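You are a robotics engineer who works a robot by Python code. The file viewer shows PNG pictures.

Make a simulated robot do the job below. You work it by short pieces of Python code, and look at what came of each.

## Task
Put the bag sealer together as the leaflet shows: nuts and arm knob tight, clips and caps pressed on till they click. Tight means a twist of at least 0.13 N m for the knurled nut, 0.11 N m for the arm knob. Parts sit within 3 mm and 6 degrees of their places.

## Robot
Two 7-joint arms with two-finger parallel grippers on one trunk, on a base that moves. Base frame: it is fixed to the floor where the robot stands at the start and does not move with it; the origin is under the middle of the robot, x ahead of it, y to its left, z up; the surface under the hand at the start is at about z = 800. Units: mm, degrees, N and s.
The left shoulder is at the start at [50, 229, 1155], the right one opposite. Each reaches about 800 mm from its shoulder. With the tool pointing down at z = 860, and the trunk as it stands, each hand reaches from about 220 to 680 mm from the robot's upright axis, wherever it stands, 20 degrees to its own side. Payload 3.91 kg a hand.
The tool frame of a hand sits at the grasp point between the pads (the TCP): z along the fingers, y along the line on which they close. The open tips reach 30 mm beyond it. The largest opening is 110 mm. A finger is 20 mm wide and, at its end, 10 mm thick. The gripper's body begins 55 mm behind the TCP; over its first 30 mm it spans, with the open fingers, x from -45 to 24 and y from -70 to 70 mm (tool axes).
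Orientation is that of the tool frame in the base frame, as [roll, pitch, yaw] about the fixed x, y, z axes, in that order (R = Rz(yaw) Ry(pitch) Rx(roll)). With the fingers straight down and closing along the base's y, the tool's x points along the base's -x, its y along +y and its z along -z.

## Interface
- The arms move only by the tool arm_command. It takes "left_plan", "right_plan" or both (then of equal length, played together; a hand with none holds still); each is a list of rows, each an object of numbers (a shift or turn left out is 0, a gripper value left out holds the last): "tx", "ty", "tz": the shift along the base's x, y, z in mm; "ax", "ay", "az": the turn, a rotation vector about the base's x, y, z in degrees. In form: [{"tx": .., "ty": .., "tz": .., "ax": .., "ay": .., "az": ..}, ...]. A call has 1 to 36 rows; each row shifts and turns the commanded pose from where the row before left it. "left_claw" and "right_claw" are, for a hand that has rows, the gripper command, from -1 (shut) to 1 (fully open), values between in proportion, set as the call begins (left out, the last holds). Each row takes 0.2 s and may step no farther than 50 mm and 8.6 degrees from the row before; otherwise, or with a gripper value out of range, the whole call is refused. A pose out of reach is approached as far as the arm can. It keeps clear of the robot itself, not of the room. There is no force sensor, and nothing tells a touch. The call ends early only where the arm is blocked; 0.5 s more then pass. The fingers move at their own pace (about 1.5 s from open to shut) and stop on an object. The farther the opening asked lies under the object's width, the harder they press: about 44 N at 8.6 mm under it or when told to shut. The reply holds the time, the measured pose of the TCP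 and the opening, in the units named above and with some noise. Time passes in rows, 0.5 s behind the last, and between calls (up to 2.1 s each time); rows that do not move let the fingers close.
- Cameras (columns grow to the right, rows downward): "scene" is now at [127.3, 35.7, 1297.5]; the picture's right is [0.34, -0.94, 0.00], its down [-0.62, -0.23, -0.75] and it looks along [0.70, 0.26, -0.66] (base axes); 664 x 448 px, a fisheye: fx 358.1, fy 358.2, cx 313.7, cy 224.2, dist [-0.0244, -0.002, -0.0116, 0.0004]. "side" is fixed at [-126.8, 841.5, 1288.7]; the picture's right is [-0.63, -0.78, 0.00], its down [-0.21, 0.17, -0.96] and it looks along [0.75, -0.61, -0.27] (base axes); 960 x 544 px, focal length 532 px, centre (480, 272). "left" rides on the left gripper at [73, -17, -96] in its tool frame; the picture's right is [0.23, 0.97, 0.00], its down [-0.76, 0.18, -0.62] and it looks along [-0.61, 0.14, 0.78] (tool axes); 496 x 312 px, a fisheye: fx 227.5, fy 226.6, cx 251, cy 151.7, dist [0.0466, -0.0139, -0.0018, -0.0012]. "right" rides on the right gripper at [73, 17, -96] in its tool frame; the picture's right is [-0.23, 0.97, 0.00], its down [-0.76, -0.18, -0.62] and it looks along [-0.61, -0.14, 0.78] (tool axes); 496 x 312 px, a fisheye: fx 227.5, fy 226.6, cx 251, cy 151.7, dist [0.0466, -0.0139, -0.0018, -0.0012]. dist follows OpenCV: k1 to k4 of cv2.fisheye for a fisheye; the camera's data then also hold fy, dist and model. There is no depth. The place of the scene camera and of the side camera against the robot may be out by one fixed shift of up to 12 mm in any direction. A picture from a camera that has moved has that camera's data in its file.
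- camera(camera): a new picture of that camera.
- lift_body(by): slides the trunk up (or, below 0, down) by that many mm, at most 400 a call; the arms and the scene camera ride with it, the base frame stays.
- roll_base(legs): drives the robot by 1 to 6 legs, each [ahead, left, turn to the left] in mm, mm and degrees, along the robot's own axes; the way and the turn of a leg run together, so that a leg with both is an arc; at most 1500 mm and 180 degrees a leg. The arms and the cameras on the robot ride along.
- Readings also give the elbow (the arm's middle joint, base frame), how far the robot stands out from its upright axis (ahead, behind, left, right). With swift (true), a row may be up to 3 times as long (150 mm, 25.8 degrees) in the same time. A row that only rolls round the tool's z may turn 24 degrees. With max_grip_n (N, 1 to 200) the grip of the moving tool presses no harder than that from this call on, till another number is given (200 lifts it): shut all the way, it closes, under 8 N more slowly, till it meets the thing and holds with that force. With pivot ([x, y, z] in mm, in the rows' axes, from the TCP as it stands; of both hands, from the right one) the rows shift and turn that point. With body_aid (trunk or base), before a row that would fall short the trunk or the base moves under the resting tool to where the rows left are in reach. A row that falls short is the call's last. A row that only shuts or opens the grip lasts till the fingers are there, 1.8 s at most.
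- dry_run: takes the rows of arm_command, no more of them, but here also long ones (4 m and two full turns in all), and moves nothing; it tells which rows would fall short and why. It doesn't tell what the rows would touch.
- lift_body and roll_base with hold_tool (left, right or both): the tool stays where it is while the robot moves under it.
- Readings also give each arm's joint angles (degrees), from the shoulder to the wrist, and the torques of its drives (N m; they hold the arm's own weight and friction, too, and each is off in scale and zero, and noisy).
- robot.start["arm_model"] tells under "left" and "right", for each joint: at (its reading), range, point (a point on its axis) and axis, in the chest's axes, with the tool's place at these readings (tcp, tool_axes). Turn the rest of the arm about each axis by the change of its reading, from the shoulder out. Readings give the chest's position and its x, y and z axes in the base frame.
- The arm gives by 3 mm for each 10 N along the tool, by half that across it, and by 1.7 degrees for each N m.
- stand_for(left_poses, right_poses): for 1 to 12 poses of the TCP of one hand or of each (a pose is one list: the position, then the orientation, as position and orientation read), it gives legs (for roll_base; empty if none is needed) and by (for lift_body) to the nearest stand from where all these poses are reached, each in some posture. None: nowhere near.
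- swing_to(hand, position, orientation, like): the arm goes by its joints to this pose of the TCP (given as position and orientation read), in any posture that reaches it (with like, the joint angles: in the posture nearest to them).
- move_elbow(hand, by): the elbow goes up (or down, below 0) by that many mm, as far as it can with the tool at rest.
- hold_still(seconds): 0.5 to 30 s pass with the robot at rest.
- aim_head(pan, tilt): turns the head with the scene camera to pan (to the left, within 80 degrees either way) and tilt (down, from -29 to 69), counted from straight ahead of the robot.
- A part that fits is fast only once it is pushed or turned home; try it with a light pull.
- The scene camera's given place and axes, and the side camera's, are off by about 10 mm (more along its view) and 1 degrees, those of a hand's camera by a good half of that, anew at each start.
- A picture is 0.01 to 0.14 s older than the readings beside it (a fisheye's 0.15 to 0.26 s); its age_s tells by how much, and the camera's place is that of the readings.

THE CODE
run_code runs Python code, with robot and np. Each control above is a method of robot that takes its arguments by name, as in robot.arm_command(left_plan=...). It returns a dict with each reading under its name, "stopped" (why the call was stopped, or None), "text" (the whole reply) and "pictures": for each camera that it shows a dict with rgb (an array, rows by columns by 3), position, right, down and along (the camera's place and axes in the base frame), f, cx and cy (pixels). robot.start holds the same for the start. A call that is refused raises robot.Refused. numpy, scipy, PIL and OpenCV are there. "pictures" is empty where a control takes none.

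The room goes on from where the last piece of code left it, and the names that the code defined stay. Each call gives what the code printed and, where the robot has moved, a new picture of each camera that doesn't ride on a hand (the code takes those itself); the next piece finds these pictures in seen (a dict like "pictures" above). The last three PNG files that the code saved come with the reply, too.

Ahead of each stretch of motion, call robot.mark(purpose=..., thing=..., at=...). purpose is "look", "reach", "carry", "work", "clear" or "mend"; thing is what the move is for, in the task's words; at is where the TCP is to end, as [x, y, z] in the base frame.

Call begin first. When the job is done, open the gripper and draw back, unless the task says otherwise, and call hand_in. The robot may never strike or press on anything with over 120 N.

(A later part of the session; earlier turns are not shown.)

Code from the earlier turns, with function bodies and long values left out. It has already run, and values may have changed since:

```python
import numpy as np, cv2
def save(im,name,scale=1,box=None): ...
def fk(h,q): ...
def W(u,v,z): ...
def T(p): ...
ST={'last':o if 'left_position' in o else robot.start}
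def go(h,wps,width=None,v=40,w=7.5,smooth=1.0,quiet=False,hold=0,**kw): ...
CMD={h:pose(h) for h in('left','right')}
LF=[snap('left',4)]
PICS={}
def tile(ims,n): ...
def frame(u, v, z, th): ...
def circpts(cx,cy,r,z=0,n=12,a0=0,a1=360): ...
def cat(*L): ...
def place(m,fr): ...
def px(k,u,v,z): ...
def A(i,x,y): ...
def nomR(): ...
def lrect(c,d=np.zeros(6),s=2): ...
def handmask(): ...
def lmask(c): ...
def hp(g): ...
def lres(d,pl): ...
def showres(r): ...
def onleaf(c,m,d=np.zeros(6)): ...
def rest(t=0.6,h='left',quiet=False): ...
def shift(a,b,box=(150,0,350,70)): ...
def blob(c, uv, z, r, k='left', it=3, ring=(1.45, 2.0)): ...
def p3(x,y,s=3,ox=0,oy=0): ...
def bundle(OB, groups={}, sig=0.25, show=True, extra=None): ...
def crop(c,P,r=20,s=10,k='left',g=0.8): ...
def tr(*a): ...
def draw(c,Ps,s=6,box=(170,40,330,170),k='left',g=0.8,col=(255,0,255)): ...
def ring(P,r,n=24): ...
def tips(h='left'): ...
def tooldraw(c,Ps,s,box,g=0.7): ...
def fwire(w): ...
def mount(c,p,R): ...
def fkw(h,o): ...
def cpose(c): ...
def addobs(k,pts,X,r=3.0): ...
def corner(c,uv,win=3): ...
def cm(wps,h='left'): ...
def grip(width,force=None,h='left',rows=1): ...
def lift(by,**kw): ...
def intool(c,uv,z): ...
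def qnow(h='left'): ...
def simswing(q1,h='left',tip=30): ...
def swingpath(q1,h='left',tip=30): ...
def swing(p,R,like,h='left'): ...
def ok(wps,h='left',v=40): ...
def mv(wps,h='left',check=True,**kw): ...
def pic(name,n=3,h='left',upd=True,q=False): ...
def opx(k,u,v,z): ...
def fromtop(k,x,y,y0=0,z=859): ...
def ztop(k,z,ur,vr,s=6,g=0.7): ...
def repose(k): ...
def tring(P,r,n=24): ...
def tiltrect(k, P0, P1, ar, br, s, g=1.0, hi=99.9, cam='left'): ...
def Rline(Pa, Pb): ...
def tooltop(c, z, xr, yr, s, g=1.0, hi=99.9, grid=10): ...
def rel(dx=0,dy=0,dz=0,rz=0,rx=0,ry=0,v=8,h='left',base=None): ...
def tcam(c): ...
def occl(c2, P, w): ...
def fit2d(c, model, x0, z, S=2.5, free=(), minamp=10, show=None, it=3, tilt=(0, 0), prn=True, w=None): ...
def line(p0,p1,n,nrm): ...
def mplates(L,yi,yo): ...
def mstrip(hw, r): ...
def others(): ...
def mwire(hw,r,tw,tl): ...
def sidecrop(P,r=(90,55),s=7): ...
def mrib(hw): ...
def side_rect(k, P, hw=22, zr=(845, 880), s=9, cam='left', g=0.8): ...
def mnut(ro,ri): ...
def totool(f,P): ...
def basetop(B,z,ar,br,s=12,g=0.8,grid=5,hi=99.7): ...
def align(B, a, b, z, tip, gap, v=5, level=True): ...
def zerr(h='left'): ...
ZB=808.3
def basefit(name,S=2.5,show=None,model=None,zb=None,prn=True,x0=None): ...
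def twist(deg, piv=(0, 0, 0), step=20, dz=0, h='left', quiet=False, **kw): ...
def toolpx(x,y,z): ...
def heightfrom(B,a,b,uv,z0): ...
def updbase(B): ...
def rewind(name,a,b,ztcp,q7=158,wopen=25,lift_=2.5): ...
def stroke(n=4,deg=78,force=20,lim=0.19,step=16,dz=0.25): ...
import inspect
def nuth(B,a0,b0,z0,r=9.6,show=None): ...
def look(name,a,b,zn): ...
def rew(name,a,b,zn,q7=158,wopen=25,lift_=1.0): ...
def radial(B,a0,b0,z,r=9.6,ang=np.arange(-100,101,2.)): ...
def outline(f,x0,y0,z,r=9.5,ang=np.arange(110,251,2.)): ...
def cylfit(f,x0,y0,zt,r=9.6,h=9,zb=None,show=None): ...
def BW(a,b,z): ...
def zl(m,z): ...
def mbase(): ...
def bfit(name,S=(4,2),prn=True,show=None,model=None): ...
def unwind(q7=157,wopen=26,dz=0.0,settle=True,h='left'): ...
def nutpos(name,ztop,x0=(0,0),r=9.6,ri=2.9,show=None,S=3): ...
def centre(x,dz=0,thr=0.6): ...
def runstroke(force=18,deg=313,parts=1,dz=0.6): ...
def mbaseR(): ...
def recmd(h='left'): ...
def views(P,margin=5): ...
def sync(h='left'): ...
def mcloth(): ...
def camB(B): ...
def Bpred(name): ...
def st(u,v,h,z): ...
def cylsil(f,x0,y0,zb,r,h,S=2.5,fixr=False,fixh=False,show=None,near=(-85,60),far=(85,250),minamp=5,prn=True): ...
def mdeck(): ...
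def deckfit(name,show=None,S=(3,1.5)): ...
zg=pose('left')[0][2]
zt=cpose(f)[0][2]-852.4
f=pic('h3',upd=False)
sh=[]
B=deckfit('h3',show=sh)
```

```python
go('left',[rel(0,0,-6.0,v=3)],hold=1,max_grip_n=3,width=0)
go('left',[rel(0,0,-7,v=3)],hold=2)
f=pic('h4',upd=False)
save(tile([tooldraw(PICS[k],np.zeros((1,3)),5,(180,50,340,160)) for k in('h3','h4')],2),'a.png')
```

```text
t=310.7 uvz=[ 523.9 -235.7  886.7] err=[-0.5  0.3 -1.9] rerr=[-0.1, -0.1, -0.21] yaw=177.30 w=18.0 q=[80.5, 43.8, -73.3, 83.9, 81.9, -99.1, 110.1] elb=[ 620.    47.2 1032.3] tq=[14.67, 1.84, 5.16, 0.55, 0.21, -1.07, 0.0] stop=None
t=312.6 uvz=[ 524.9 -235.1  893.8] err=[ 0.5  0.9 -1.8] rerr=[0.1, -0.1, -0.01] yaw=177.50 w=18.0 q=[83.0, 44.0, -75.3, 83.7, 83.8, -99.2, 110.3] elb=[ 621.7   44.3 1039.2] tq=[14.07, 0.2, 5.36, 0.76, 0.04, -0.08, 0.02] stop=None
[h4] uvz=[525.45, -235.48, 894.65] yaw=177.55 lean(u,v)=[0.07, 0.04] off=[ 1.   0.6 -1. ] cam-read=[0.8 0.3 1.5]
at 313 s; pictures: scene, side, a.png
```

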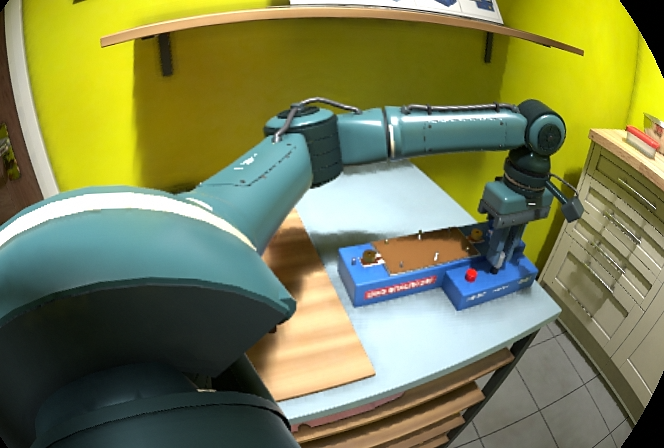

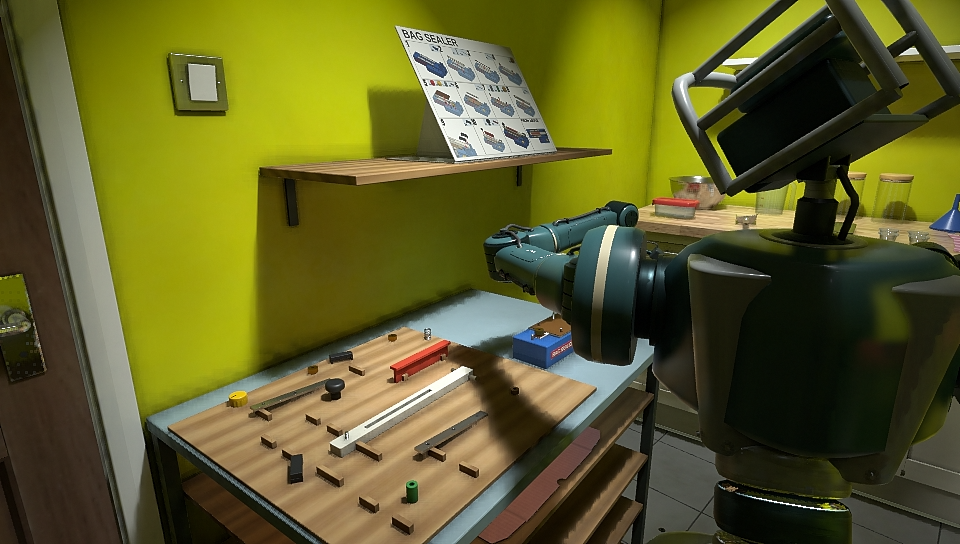

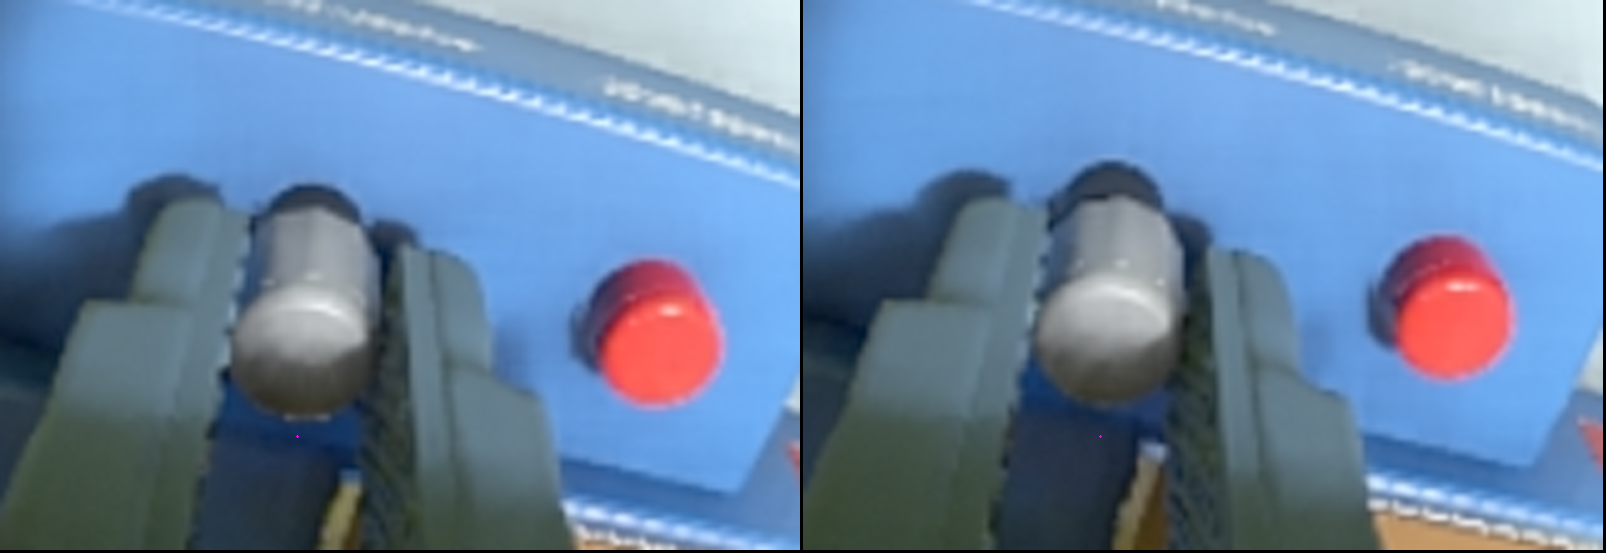

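```python
robot.mark(purpose='mend',thing='grey fuse cap',at=[float(x) for x in BW(-95,-70,888)])
def fz(ref,h='left'):
    # external force on the tool (base axes) from the change of the drive torques against ref
    o=ST['last'];q=np.array(o[h+'_joint angles']);C=np.array(o['chest axes']).T;p0,R0,_=fk(h,q);J=np.zeros((3,7))
    for i in range(7):
        d=q.copy();d[i]+=0.1;J[:,i]=C@(fk(h,d)[0]-p0)/np.radians(0.1)/1000
    dt=np.array(o[h+'_joint torques'])-np.array(ref);wt=np.array([1,1,1.5,2,4,4,4])
    return T(-np.linalg.lstsq(J.T*wt[:,None],dt*wt,rcond=None)[0])
go('left',[],width=0,hold=1,max_grip_n=60,quiet=True)
go('left',[rel(0,0,-5,v=4)],hold=1);ref=ST['last']['left_joint torques']
go('left',[rel(0,0,15,v=4)],hold=2);print('F',fz(ref))
go('left',[rel(0,0,6,v=3)],hold=2);print('F',fz(ref))
```

```text
t=314.0 uvz=[ 524.4 -235.1  899.9] err=[-0.   0.9 -0.7] rerr=[0.1, -0.0, -0.01] yaw=177.50 w=16.7 q=[83.4, 44.0, -75.0, 83.7, 84.0, -99.8, 110.4] elb=[ 618.5   44.7 1043.7] tq=[14.68, 0.21, 5.5, 0.87, 0.07, -0.04, -0.05] stop=None
t=315.6 uvz=[ 524.7 -235.9  891.5] err=[0.3 0.1 5.9] rerr=[-0.31, -0.29, 0.09] yaw=177.60 w=16.7 q=[82.4, 43.9, -75.1, 83.6, 83.1, -98.8, 110.3] elb=[ 620.7   45.9 1038.5] tq=[8.31, -1.83, 2.29, 1.7, 1.04, 0.17, -0.04] stop=None
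F [ 4.9 -0.9 11.6]
t=316.7 uvz=[ 524.7 -235.8  891.4] err=[ 0.2  0.3 11.8] rerr=[-0.71, -0.27, 0.09] yaw=177.60 w=16.7 q=[82.3, 44.1, -75.0, 83.9, 82.8, -98.5, 110.4] elb=[ 621.5   48.6 1036.6] tq=[3.52, -2.17, 0.04, 1.81, 1.41, 0.25, 0.05] stop=None
F [ 6.5 -1.1 20.1]
at 317 s; pictures: scene, side
```

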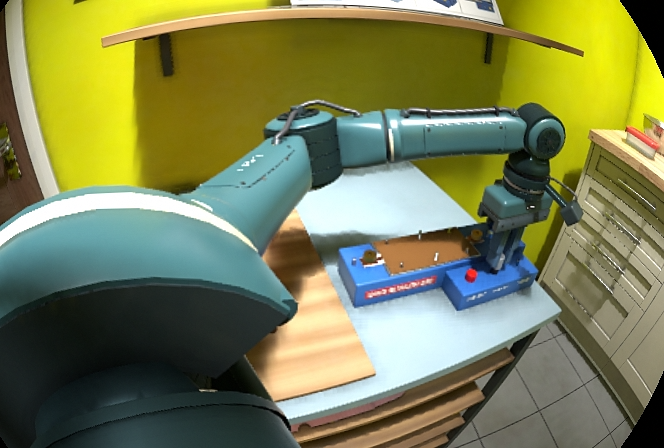

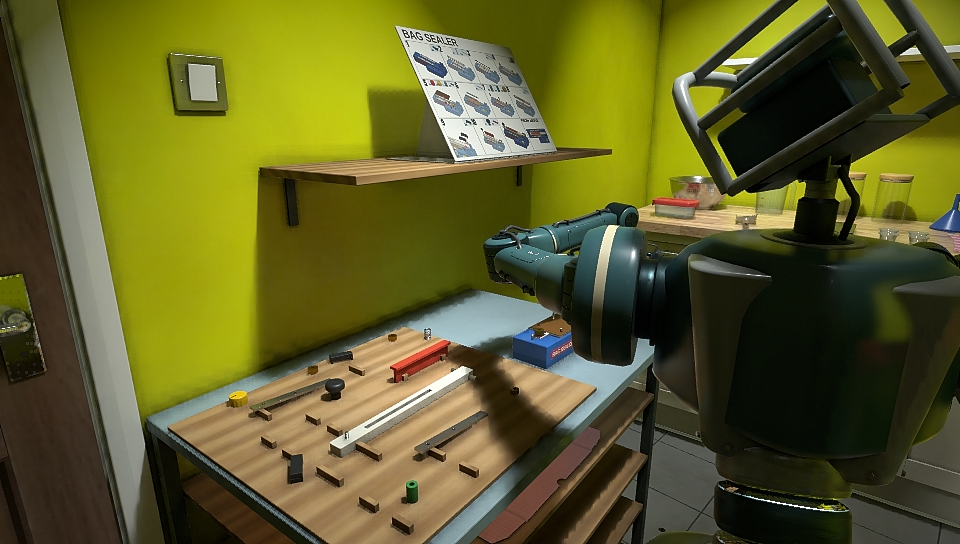

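```python
f=pic('h5',upd=False,n=5);ims=[]
for k in('h3','h4','h5'):
    f=PICS[k];zt=cpose(f)[0][2]-840.4
    s=fit2d(f,lambda:circpts(0,0,7.3,n=16,a0=-75,a1=50),[0.3,0,0],zt,S=1.5,minamp=5,prn=False)
    best=[]
    for zb in np.arange(35,44,0.5):
        sh=[];x=cylsil(f,s[0],s[1],zb,8.8,21,fixr=True,fixh=True,near=(-60,35),far=(125,215),prn=False,S=2);best.append((abs(x[0]-s[0]),zb,x[:2].round(2).tolist()))
    b=min(best);print(k,'socket',s[:2].round(2),'cap',b,'cap bottom above deck',round(zt-b[1],1))
    ims.append(tooldraw(f,np.zeros((1,3)),9,(215,70,270,145)))
save(tile(ims,3),'a.png')
im=lrect(LF[2],s=9);im2=lrect(LF[3],s=9)
save(np.dstack([tile([np.dstack([im[1600:2000,2150:2750]]*3),np.dstack([im2[1550:1950,1000:1750]]*3)[:,:600]],2)[:,:,0]]*3),'b.png')
```

```text
[h5] uvz=[525.68, -236.06, 891.23] yaw=177.63 lean(u,v)=[0.41, -0.71] off=[ 1.3 -0.  11.6] cam-read=[ 1.8  0.5 -0.5]
h3 socket [ 0.4 -0.1] cap (np.float64(0.014474355419928309), np.float64(37.0), [0.4, -0.24]) cap bottom above deck 12.0
h4 socket [ 1.5 -1. ] cap (np.float64(0.007678542483217976), np.float64(38.0), [1.48, -0.27]) cap bottom above deck 16.2
h5 socket [ 1.2 -0. ] cap (np.float64(0.04931392215447117), np.float64(39.0), [1.11, -0.61]) cap bottom above deck 11.8
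at 317 s; pictures: a.png, b.png
```

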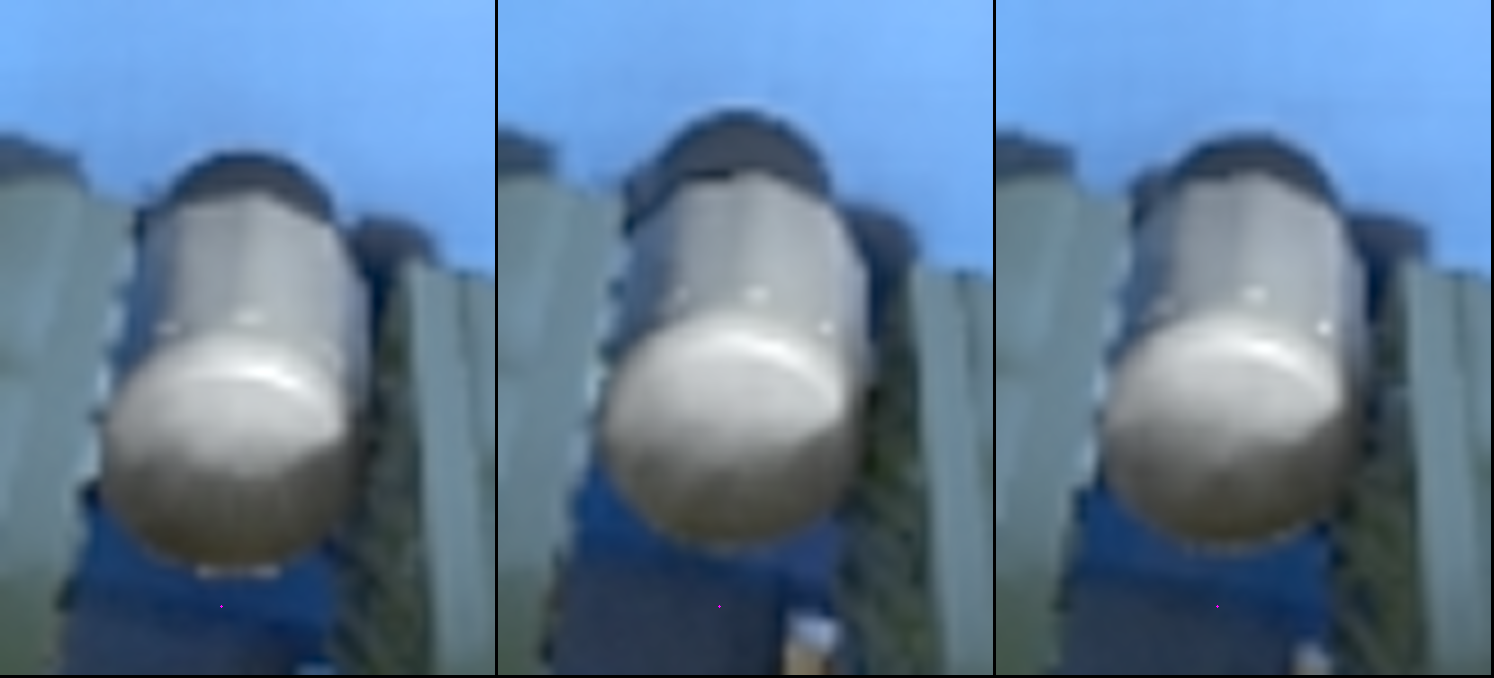

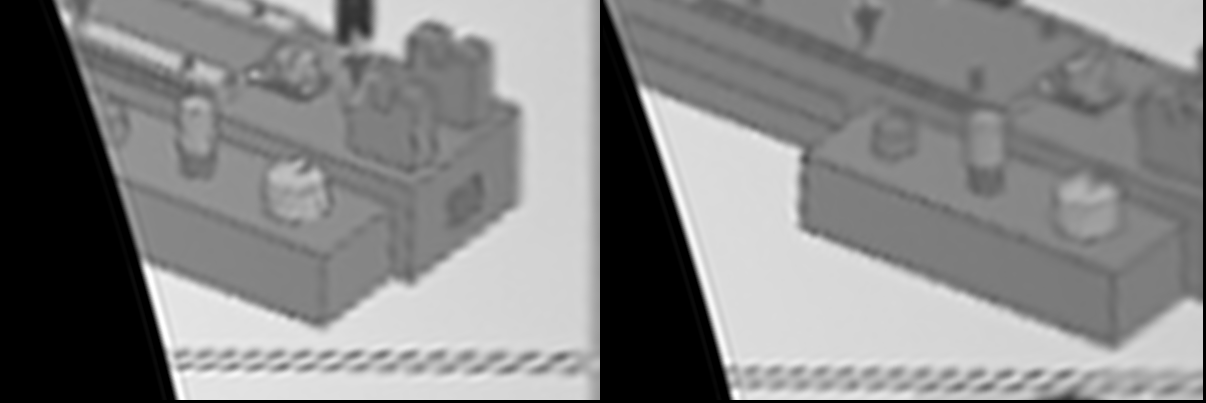

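```python
robot.mark(purpose='work',thing='grey fuse cap',at=[float(x) for x in BW(-95,-70,892)])
def capgap(k,zb0=39):
    f=PICS[k];zt=cpose(f)[0][2]-840.4
    s=fit2d(f,lambda:circpts(0,0,7.3,n=16,a0=-75,a1=50),[0.8,0,0],zt,S=2,minamp=5,prn=False);best=[]
    for zb in np.arange(zb0-3,zb0+4,0.25):
        x=cylsil(f,s[0],s[1],zb,8.8,21,fixr=True,fixh=True,near=(-60,35),far=(125,215),prn=False,S=2);best.append((abs(x[0]-s[0]),zb,x[:2].round(2).tolist()))
    b=min(best);print(k,'socket',s[:2].round(2),'cap',b[1:],'cap bottom above deck',round(zt-b[1],1))
go('left',[rel(0,0,-11,v=5),rel(0,0,-15.7,v=2)],hold=3);print('F',fz(ref))
f=pic('h6',upd=False,n=5);capgap('h6')
save(tile([tooldraw(PICS[k],np.zeros((1,3)),9,(215,70,270,145)) for k in('h5','h6')],2),'a.png')
```

```text
t=318.6 uvz=[ 524.7 -236.   891.4] err=[ 0.3  0.  -3.9] rerr=[-0.32, -0.39, -0.11] yaw=177.40 w=16.7 q=[82.4, 44.1, -74.8, 84.1, 83.0, -99.0, 110.5] elb=[ 621.5   48.6 1036.6] tq=[15.53, 0.57, 6.22, 2.22, 1.36, -1.08, 0.0] stop=None
F [ 3.3 -7.8 -4.9]
[h6] uvz=[525.97, -236.73, 891.25] yaw=177.58 lean(u,v)=[0.37, -0.28] off=[ 1.6 -0.7 -4. ] cam-read=[ 2.2 -0.4 -0.5]
h6 socket [ 1.2 -0.1] cap (np.float64(38.5), [1.24, -0.26]) cap bottom above deck 12.4
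at 319 s; pictures: scene, side, a.png
```

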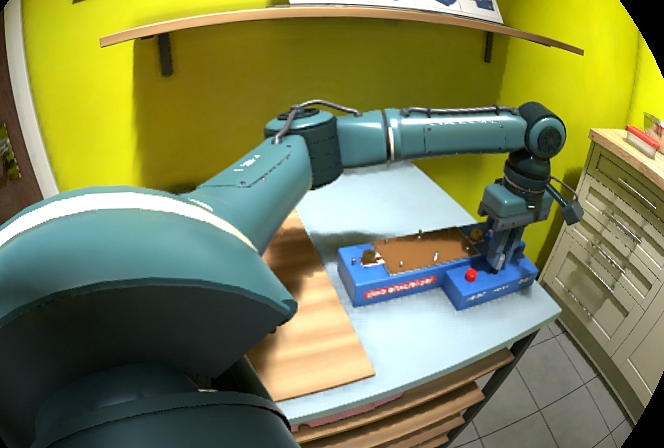

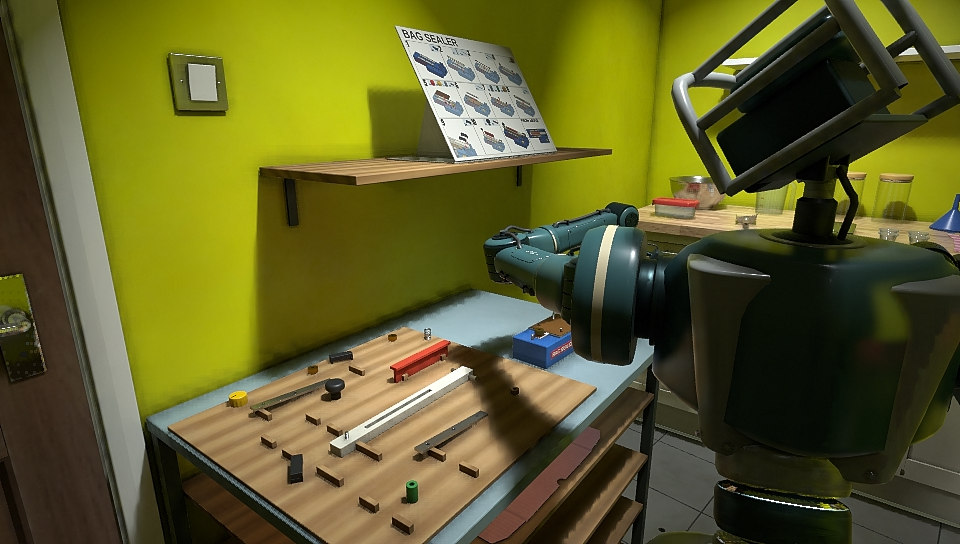

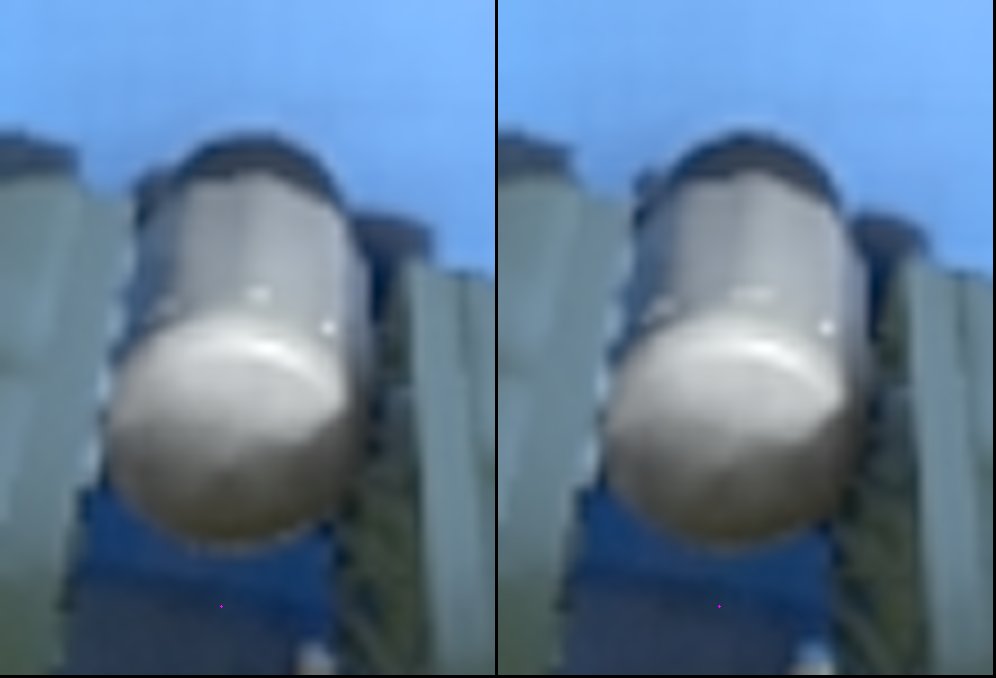

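```python
p,R=CMD['left'];go('left',[(p+W(0.5,-1.1,-0.3),R,1.5)],hold=2);print('F',fz(ref))
f=pic('h7',upd=False,n=5);capgap('h7')
```

```text
t=319.3 uvz=[ 524.9 -236.2  891.4] err=[-0.   1.  -3.6] rerr=[-0.01, -0.2, -0.01] yaw=177.50 w=16.7 q=[82.4, 43.9, -74.8, 83.7, 83.1, -99.1, 110.3] elb=[ 619.8   44.3 1035.1] tq=[17.38, 0.34, 6.79, 1.74, 0.79, -0.41, -0.05] stop=None
F [ 2.1 -3.4 -6.1]
[h7] uvz=[525.27, -237.24, 891.76] yaw=177.50 lean(u,v)=[0.19, -0.07] off=[ 0.4 -0.1 -3.2] cam-read=[ 0.5 -1.2  0.5]
h7 socket [ 1.  -0.1] cap (np.float64(39.0), [0.95, -0.19]) cap bottom above deck 12.4
at 319 s; pictures: scene, side
```

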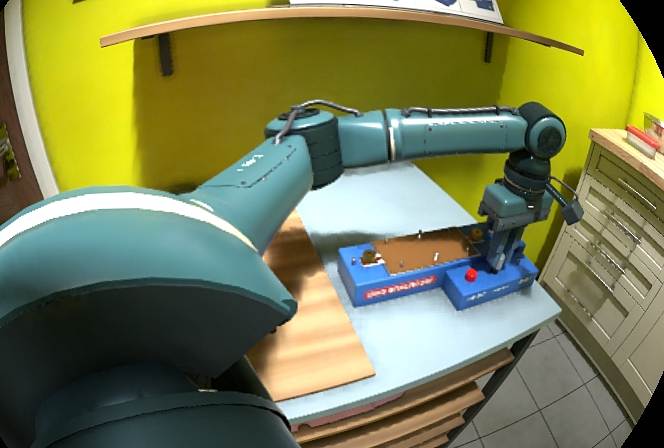

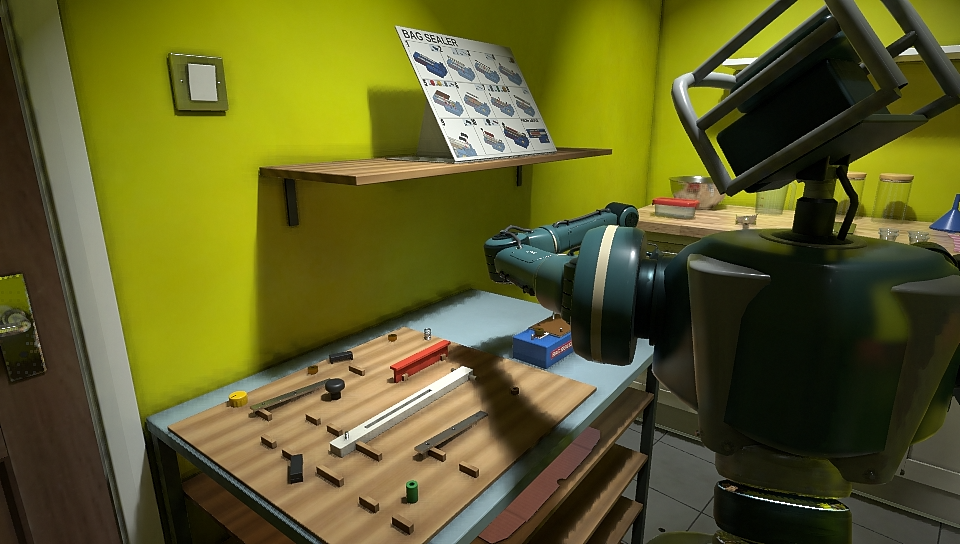

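```python
go('left',[rel(0,0,2.5,v=3)],width=27,hold=1,quiet=True)
robot.mark(purpose='reach',thing='red lamp cap',at=[float(x) for x in BW(-45,-70,874)])
go('left',[rel(1,0,-21,v=16),rel(1,12,-25,v=16),rel(1,40,-20,v=16),rel(1,50,-10,v=12),rel(1,50,3,v=10)],hold=3)
f=pic('h8',upd=False);zb=cpose(f)[0][2]-840.4;sh=[]
x=cylsil(f,0,0,zb,8.5,12.5,fixr=True,near=(-70,45),far=(100,240),show=sh)
save(tooldraw(f,sh[0],6,(140,40,340,170)),'a.png')
```

```text
t=322.5 uvz=[ 525.5 -184.8  889. ] err=[-0.6  2.4 -0.5] rerr=[-0.01, -0.2, -0.01] yaw=177.50 w=26.9 q=[79.4, 52.6, -73.6, 97.1, 84.4, -98.7, 114.9] elb=[ 642.3   86.3 1035. ] tq=[13.19, 0.66, 5.5, 0.63, 0.07, -0.06, 0.03] stop=None
[h8] uvz=[526.27, -185.79, 889.07] yaw=177.48 lean(u,v)=[0.2, -0.05] off=[ 0.2  1.4 -0.4] cam-read=[ 1.3 -1.  -0.1]
cyl x,y,r,h [-0.79, -1.15, 8.5, 12.52] n 52
at 323 s; pictures: scene, side, a.png
```

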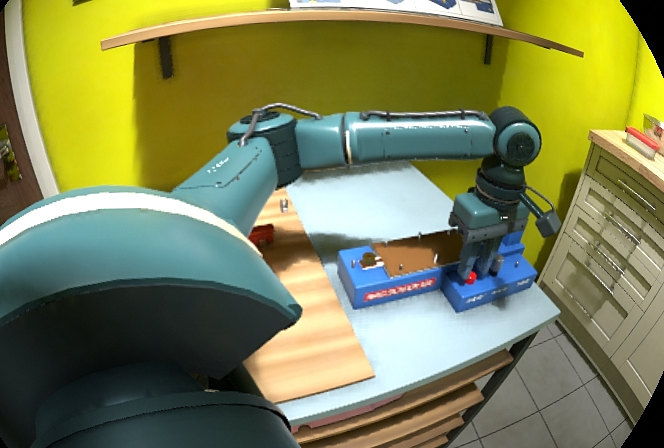

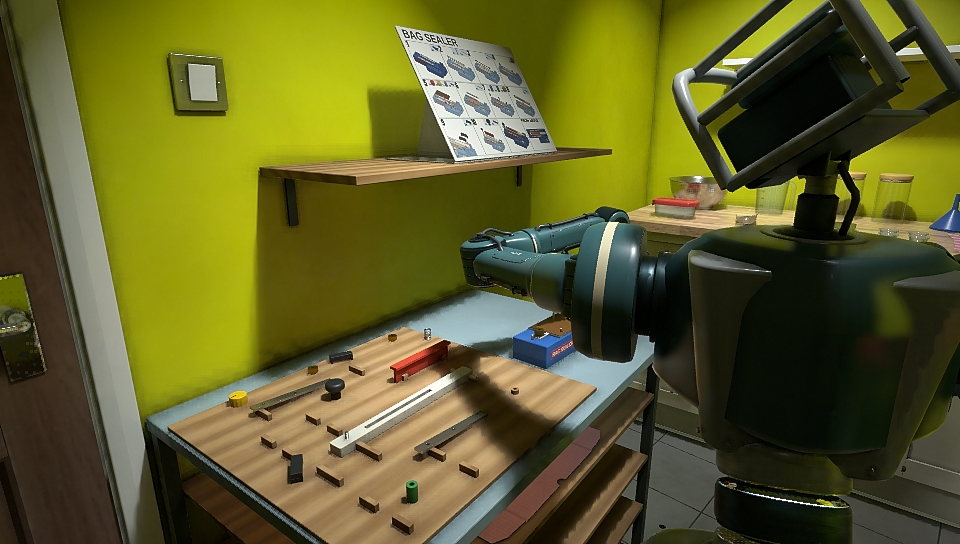

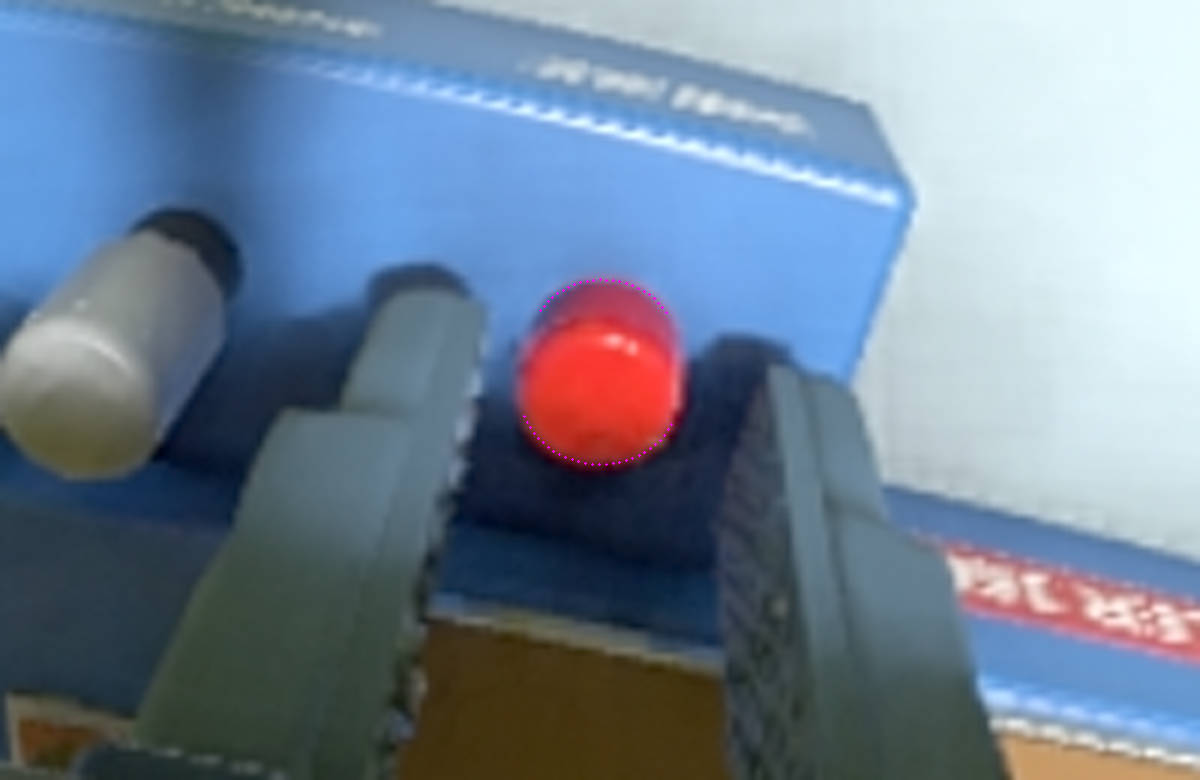

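```python
go('left',[rel(-0.8,-1.15,14.5,v=8)],hold=1,quiet=True);ref=ST['last']['left_joint torques'];e0=zerr()
go('left',[],width=0,hold=1,max_grip_n=60);print('F',fz(ref),'e0',e0)
robot.mark(purpose='work',thing='red lamp cap',at=[float(x) for x in BW(-45,-70,874)])
go('left',[rel(0,0,13,v=4)],hold=1);print('F',fz(ref))
go('left',[rel(0,0,-11,v=5),rel(0,0,-16,v=2.5)],hold=2);print('F',fz(ref))
```

```text
t=324.3 uvz=[ 525.5 -185.8  874.1] err=[-1.3  2.5 -0.9] rerr=[0.1, -0.1, -0.11] yaw=177.40 w=16.3 q=[77.8, 52.4, -74.2, 96.6, 83.1, -97.1, 114.5] elb=[ 643.    89.6 1031.8] tq=[13.49, 0.66, 5.83, 0.49, -0.28, 0.73, -0.03] stop=None
F [0.3 4.4 1.4] e0 -1.0000000000001137
!! time: 325.6
left_position: [554.4, -57.9, 874.1]
left_orientation: [-179.8, 0.3, -169.0]
left_width: 16.0
left_joint angles: [77.4, 52.4, -74.0, 96.4, 82.8, -96.8, 114.3]
left_joint torques: [4.52, -0.62, 0.57, -0.55, -0.88, 1.92, 0.03]
left_elbow: [605.7, 235.5, 1026.3]
right_position: [44.6, -121.6, 891.4]
right_orientation: [179.9, 0.2, 119.2]
right_width: 110.2
right_joint angles: [95.3, 61.2, -92.1, 140.8, -86.5, 89.6, -100.5]
right_joint torques: [10.09, -0.63, 5.01, 0.48, 0.04, 0.29, -0.2]
right_elbow: [-244.1, -199.4, 1084.1]
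left joints allow a turn about the tool's z of: [280.0, -60.0]
trunk travel left (down, up): [-284.0, 219.0]
robot x, y, heading: [82.8, 231.8, -60.6]
stands out: [543.0, 295.0, 531.0, 550.0]
chest position: [77.4, 229.1, 1068.7]
chest axes: [[0.4878, -0.873, 0.0025], [0.873, 0.4878, 0.0009], [-0.002, 0.0017, 1.0]]
head pan, tilt: [57.9, 36.1]
Traceback (most recent call last):
  File "code162", line 5, in <module>
    go('left',[rel(0,0,13,v=4)],hold=1);print('F',fz(ref))
    ~~^^^^^^^^^^^^^^^^^^^^^^^^^^^^^^^^^
  File "code6", line 43, in go
    print('!!',o['text']);CMD[h]=pose(h);raise RuntimeError('move fell short')
                                         ^^^^^^^^^^^^^^^^^^^^^^^^^^^^^^^^^^^^^
RuntimeError: move fell short
at 326 s; pictures: scene, side
```

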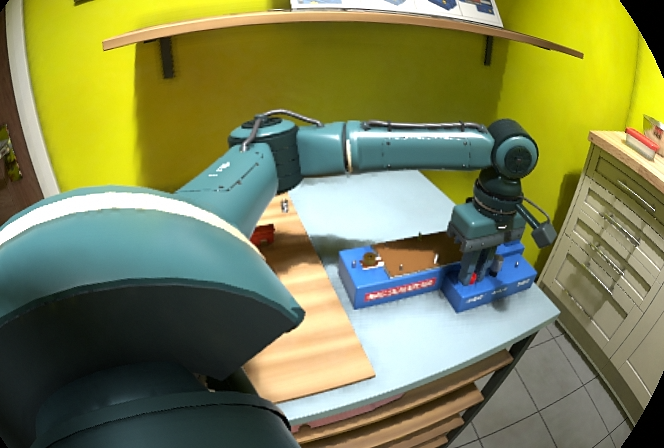

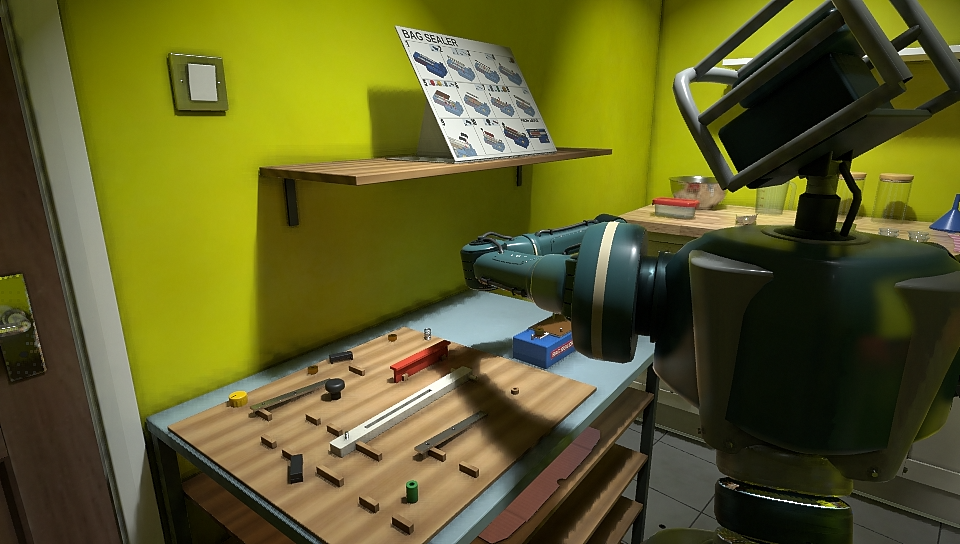

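```python
print('F',fz(ref))
src=inspect.getsource(go).replace('>12:','>25:');exec(src)
CMD['left']=(CMD['left'][0]-np.array([0,0,12.1]),CMD['left'][1])
go('left',[rel(0,0.4,-11,v=5),rel(0,0.7,-16,v=2.5)],hold=2);print('F',fz(ref))
```

```text
F [ 0.6 11.2 22.9]
t=327.3 uvz=[ 526.7 -185.8  876.6] err=[ 1.2 -0.8 -1.4] rerr=[0.2, 0.09, 0.0] yaw=177.50 w=16.0 q=[77.9, 52.4, -73.6, 96.6, 83.2, -97.7, 114.5] elb=[ 644.6   87.6 1031.4] tq=[12.85, 0.75, 5.45, 0.61, -0.1, 0.31, -0.03] stop=None
F [0.2 2.2 1.7]
at 327 s; pictures: scene, side
```

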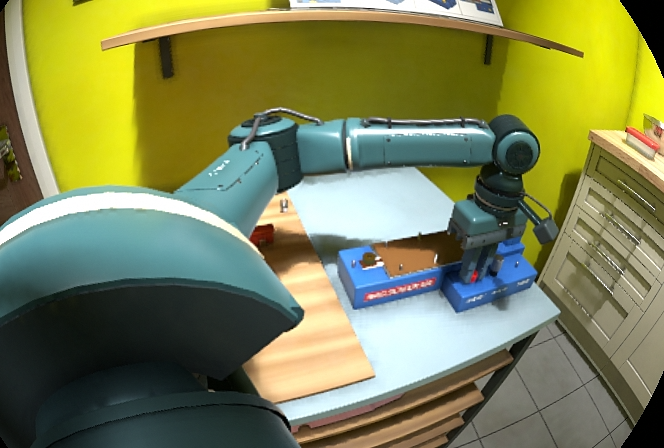

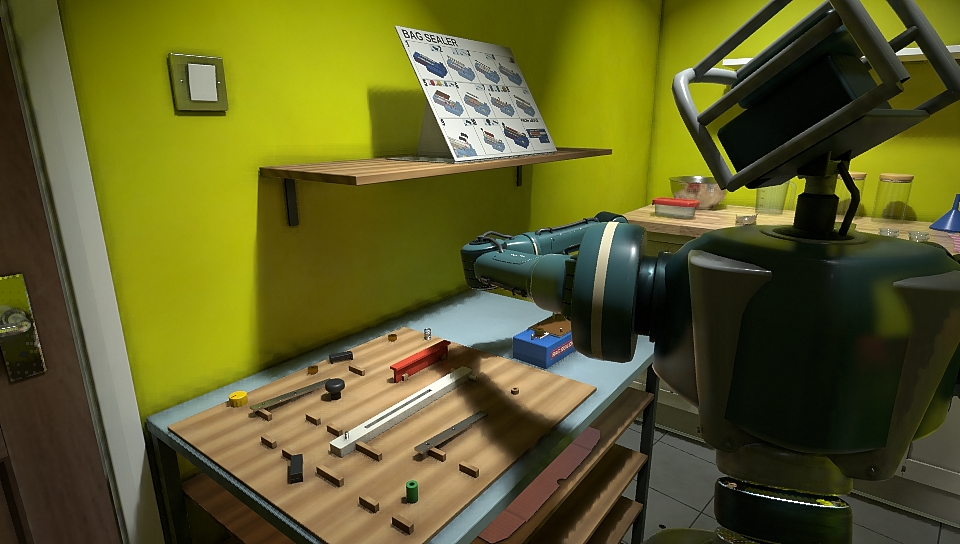

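```python
robot.mark(purpose='mend',thing='red lamp cap',at=[float(x) for x in BW(-45,-70,874)])
go('left',[rel(0,0.2,-7.5,v=5)],hold=1);ref=ST['last']['left_joint torques'];e0=zerr()
go('left',[rel(0,0,11,v=3.5)],hold=1);print('F',fz(ref))
```

```text
t=328.2 uvz=[ 526.2 -187.2  884.2] err=[ 0.7 -2.5 -1.3] rerr=[0.2, 0.09, -0.1] yaw=177.40 w=16.0 q=[78.5, 52.3, -73.1, 96.7, 83.7, -98.5, 114.6] elb=[ 642.3   87.7 1031.9] tq=[13.06, 2.21, 5.33, 1.08, 0.04, -0.03, 0.02] stop=None
t=329.5 uvz=[ 525.9 -186.3  873.2] err=[ 0.4 -1.5 -1.3] rerr=[0.1, 0.1, 0.0] yaw=177.50 w=16.0 q=[77.4, 52.4, -73.5, 96.7, 82.8, -97.3, 114.5] elb=[ 642.7   87.4 1028.9] tq=[12.02, 1.97, 5.33, 0.92, 0.01, 0.06, 0.01] stop=None
F [0.1 0.6 1.4]
at 330 s; pictures: scene, side
```

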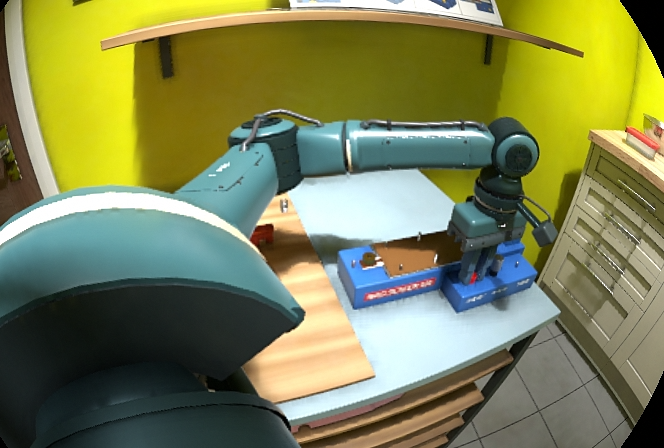

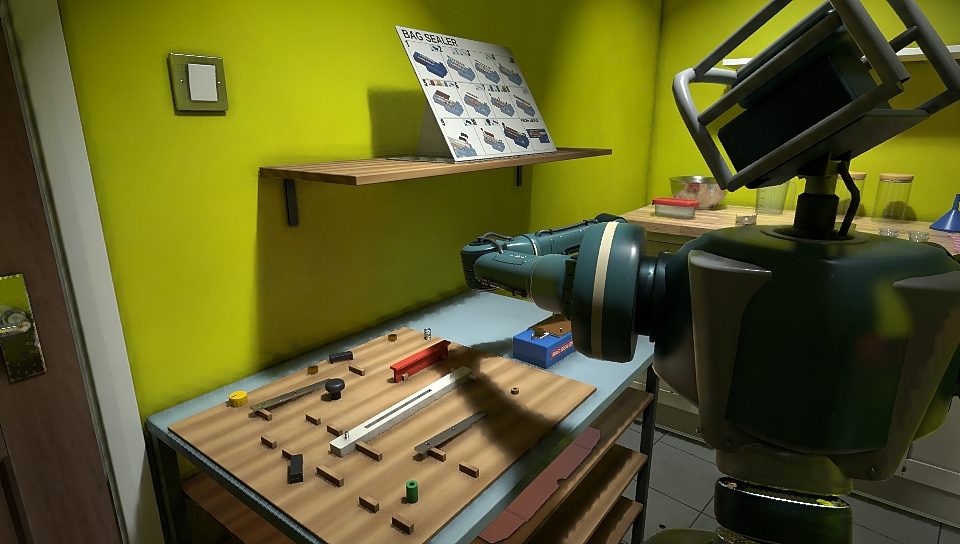

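```python
robot.mark(purpose='work',thing='red lamp cap',at=[float(x) for x in BW(-45,-70,873)])
base0=CMD['left']
go('left',[rel(0,0.7,11.5,v=3.5)],hold=1);print('F',fz(ref))
go('left',[rel(0,0,1,v=5,base=base0),rel(0,0,-2.3,v=2,base=base0)],hold=2);print('F',fz(ref))
```

```text
t=330.8 uvz=[ 526.2 -185.5  873. ] err=[ 0.6 -1.4 10. ] rerr=[-0.1, -0.1, 0.1] yaw=177.60 w=16.0 q=[77.0, 52.5, -73.3, 96.8, 82.5, -97.0, 114.4] elb=[ 640.2   89.4 1029.3] tq=[5.21, -0.31, 0.97, -0.13, -0.02, 0.81, 0.01] stop=None
F [ 1.5  4.9 18.2]
t=332.3 uvz=[ 524.8 -185.8  876.7] err=[-0.7 -1.  -0.1] rerr=[0.11, 0.2, 0.0] yaw=177.50 w=16.0 q=[77.4, 52.5, -73.0, 96.9, 82.9, -97.7, 114.5] elb=[ 643.8   87.1 1028.9] tq=[12.88, 1.02, 5.25, 0.52, 0.03, -0.05, 0.0] stop=None
F [-0.1  0.6  0.8]
at 332 s; pictures: scene, side
```

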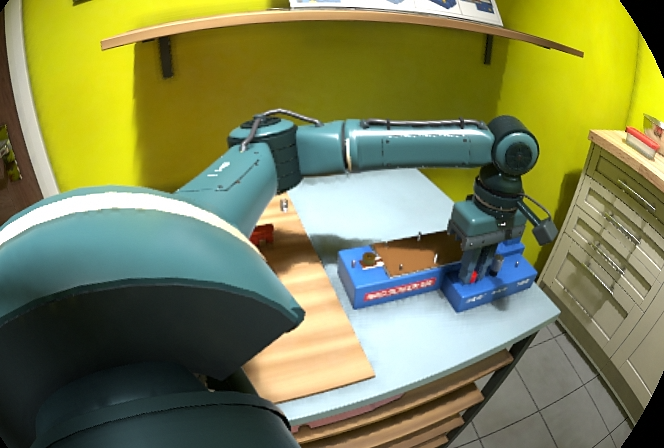

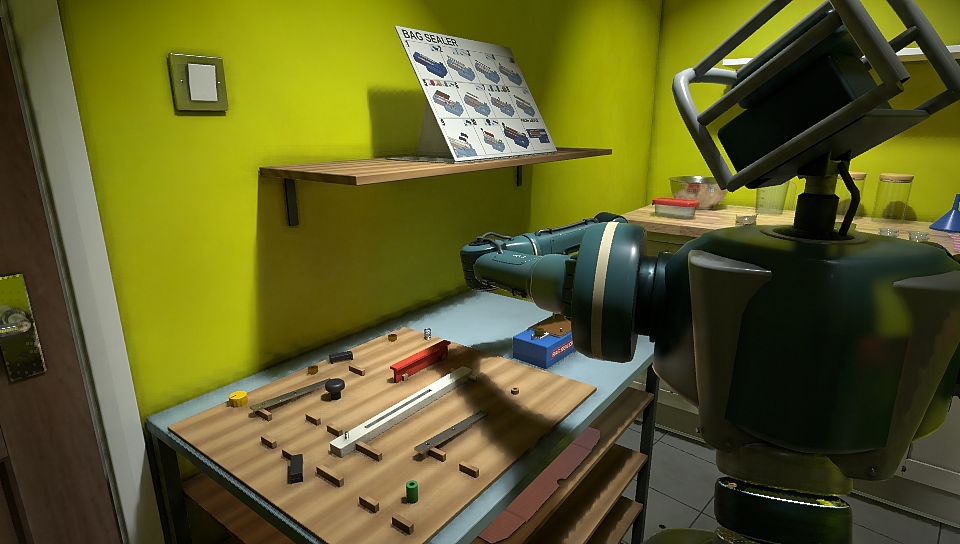

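```python
robot.mark(purpose='mend',thing='red lamp cap',at=[float(x) for x in BW(-45,-70,873)])
go('left',[rel(0,0,-22,v=9,base=base0)],hold=3);ref=ST['last']['left_joint torques']
f=pic('h9',upd=False);sh=[];B=deckfit('h9',show=sh);print(B(-45.1,-69.8,845))
x=cylsil(f,0,0,33,8.5,13,fixr=True,near=(-60,35),far=(125,215),show=sh)
save(tooldraw(f,np.vstack(sh),6,(140,40,340,170)),'a.png')
```

```text
t=333.8 uvz=[ 527.5 -184.8  896.5] err=[ 2.1 -0.1  0. ] rerr=[0.11, 0.2, 0.0] yaw=177.50 w=16.0 q=[79.2, 52.4, -71.8, 96.9, 84.3, -100.3, 114.7] elb=[ 641.    85.7 1034. ] tq=[12.38, 1.69, 5.32, 0.7, -0.02, 0.04, 0.03] stop=None
[h9] uvz=[528.4, -185.76, 896.58] yaw=177.49 lean(u,v)=[0.22, -0.09] off=[ 3.  -1.1  0.1] cam-read=[ 1.4 -1.  -0. ]
  [h9] base centre [600.28, -144.84, 855.2] turn vs table 2.81
fit [-69.86, 44.09, 90.32] +- [0.24, 0.14, 0.09] n 58 med px 0.09
  [h9] base centre [600.34, -144.86, 855.2] turn vs table 2.83
[ 0.2 -0.6 51.6]
cyl x,y,r,h [0.07, -0.23, 8.5, 12.21] n 52
at 334 s; pictures: scene, side, a.png
```

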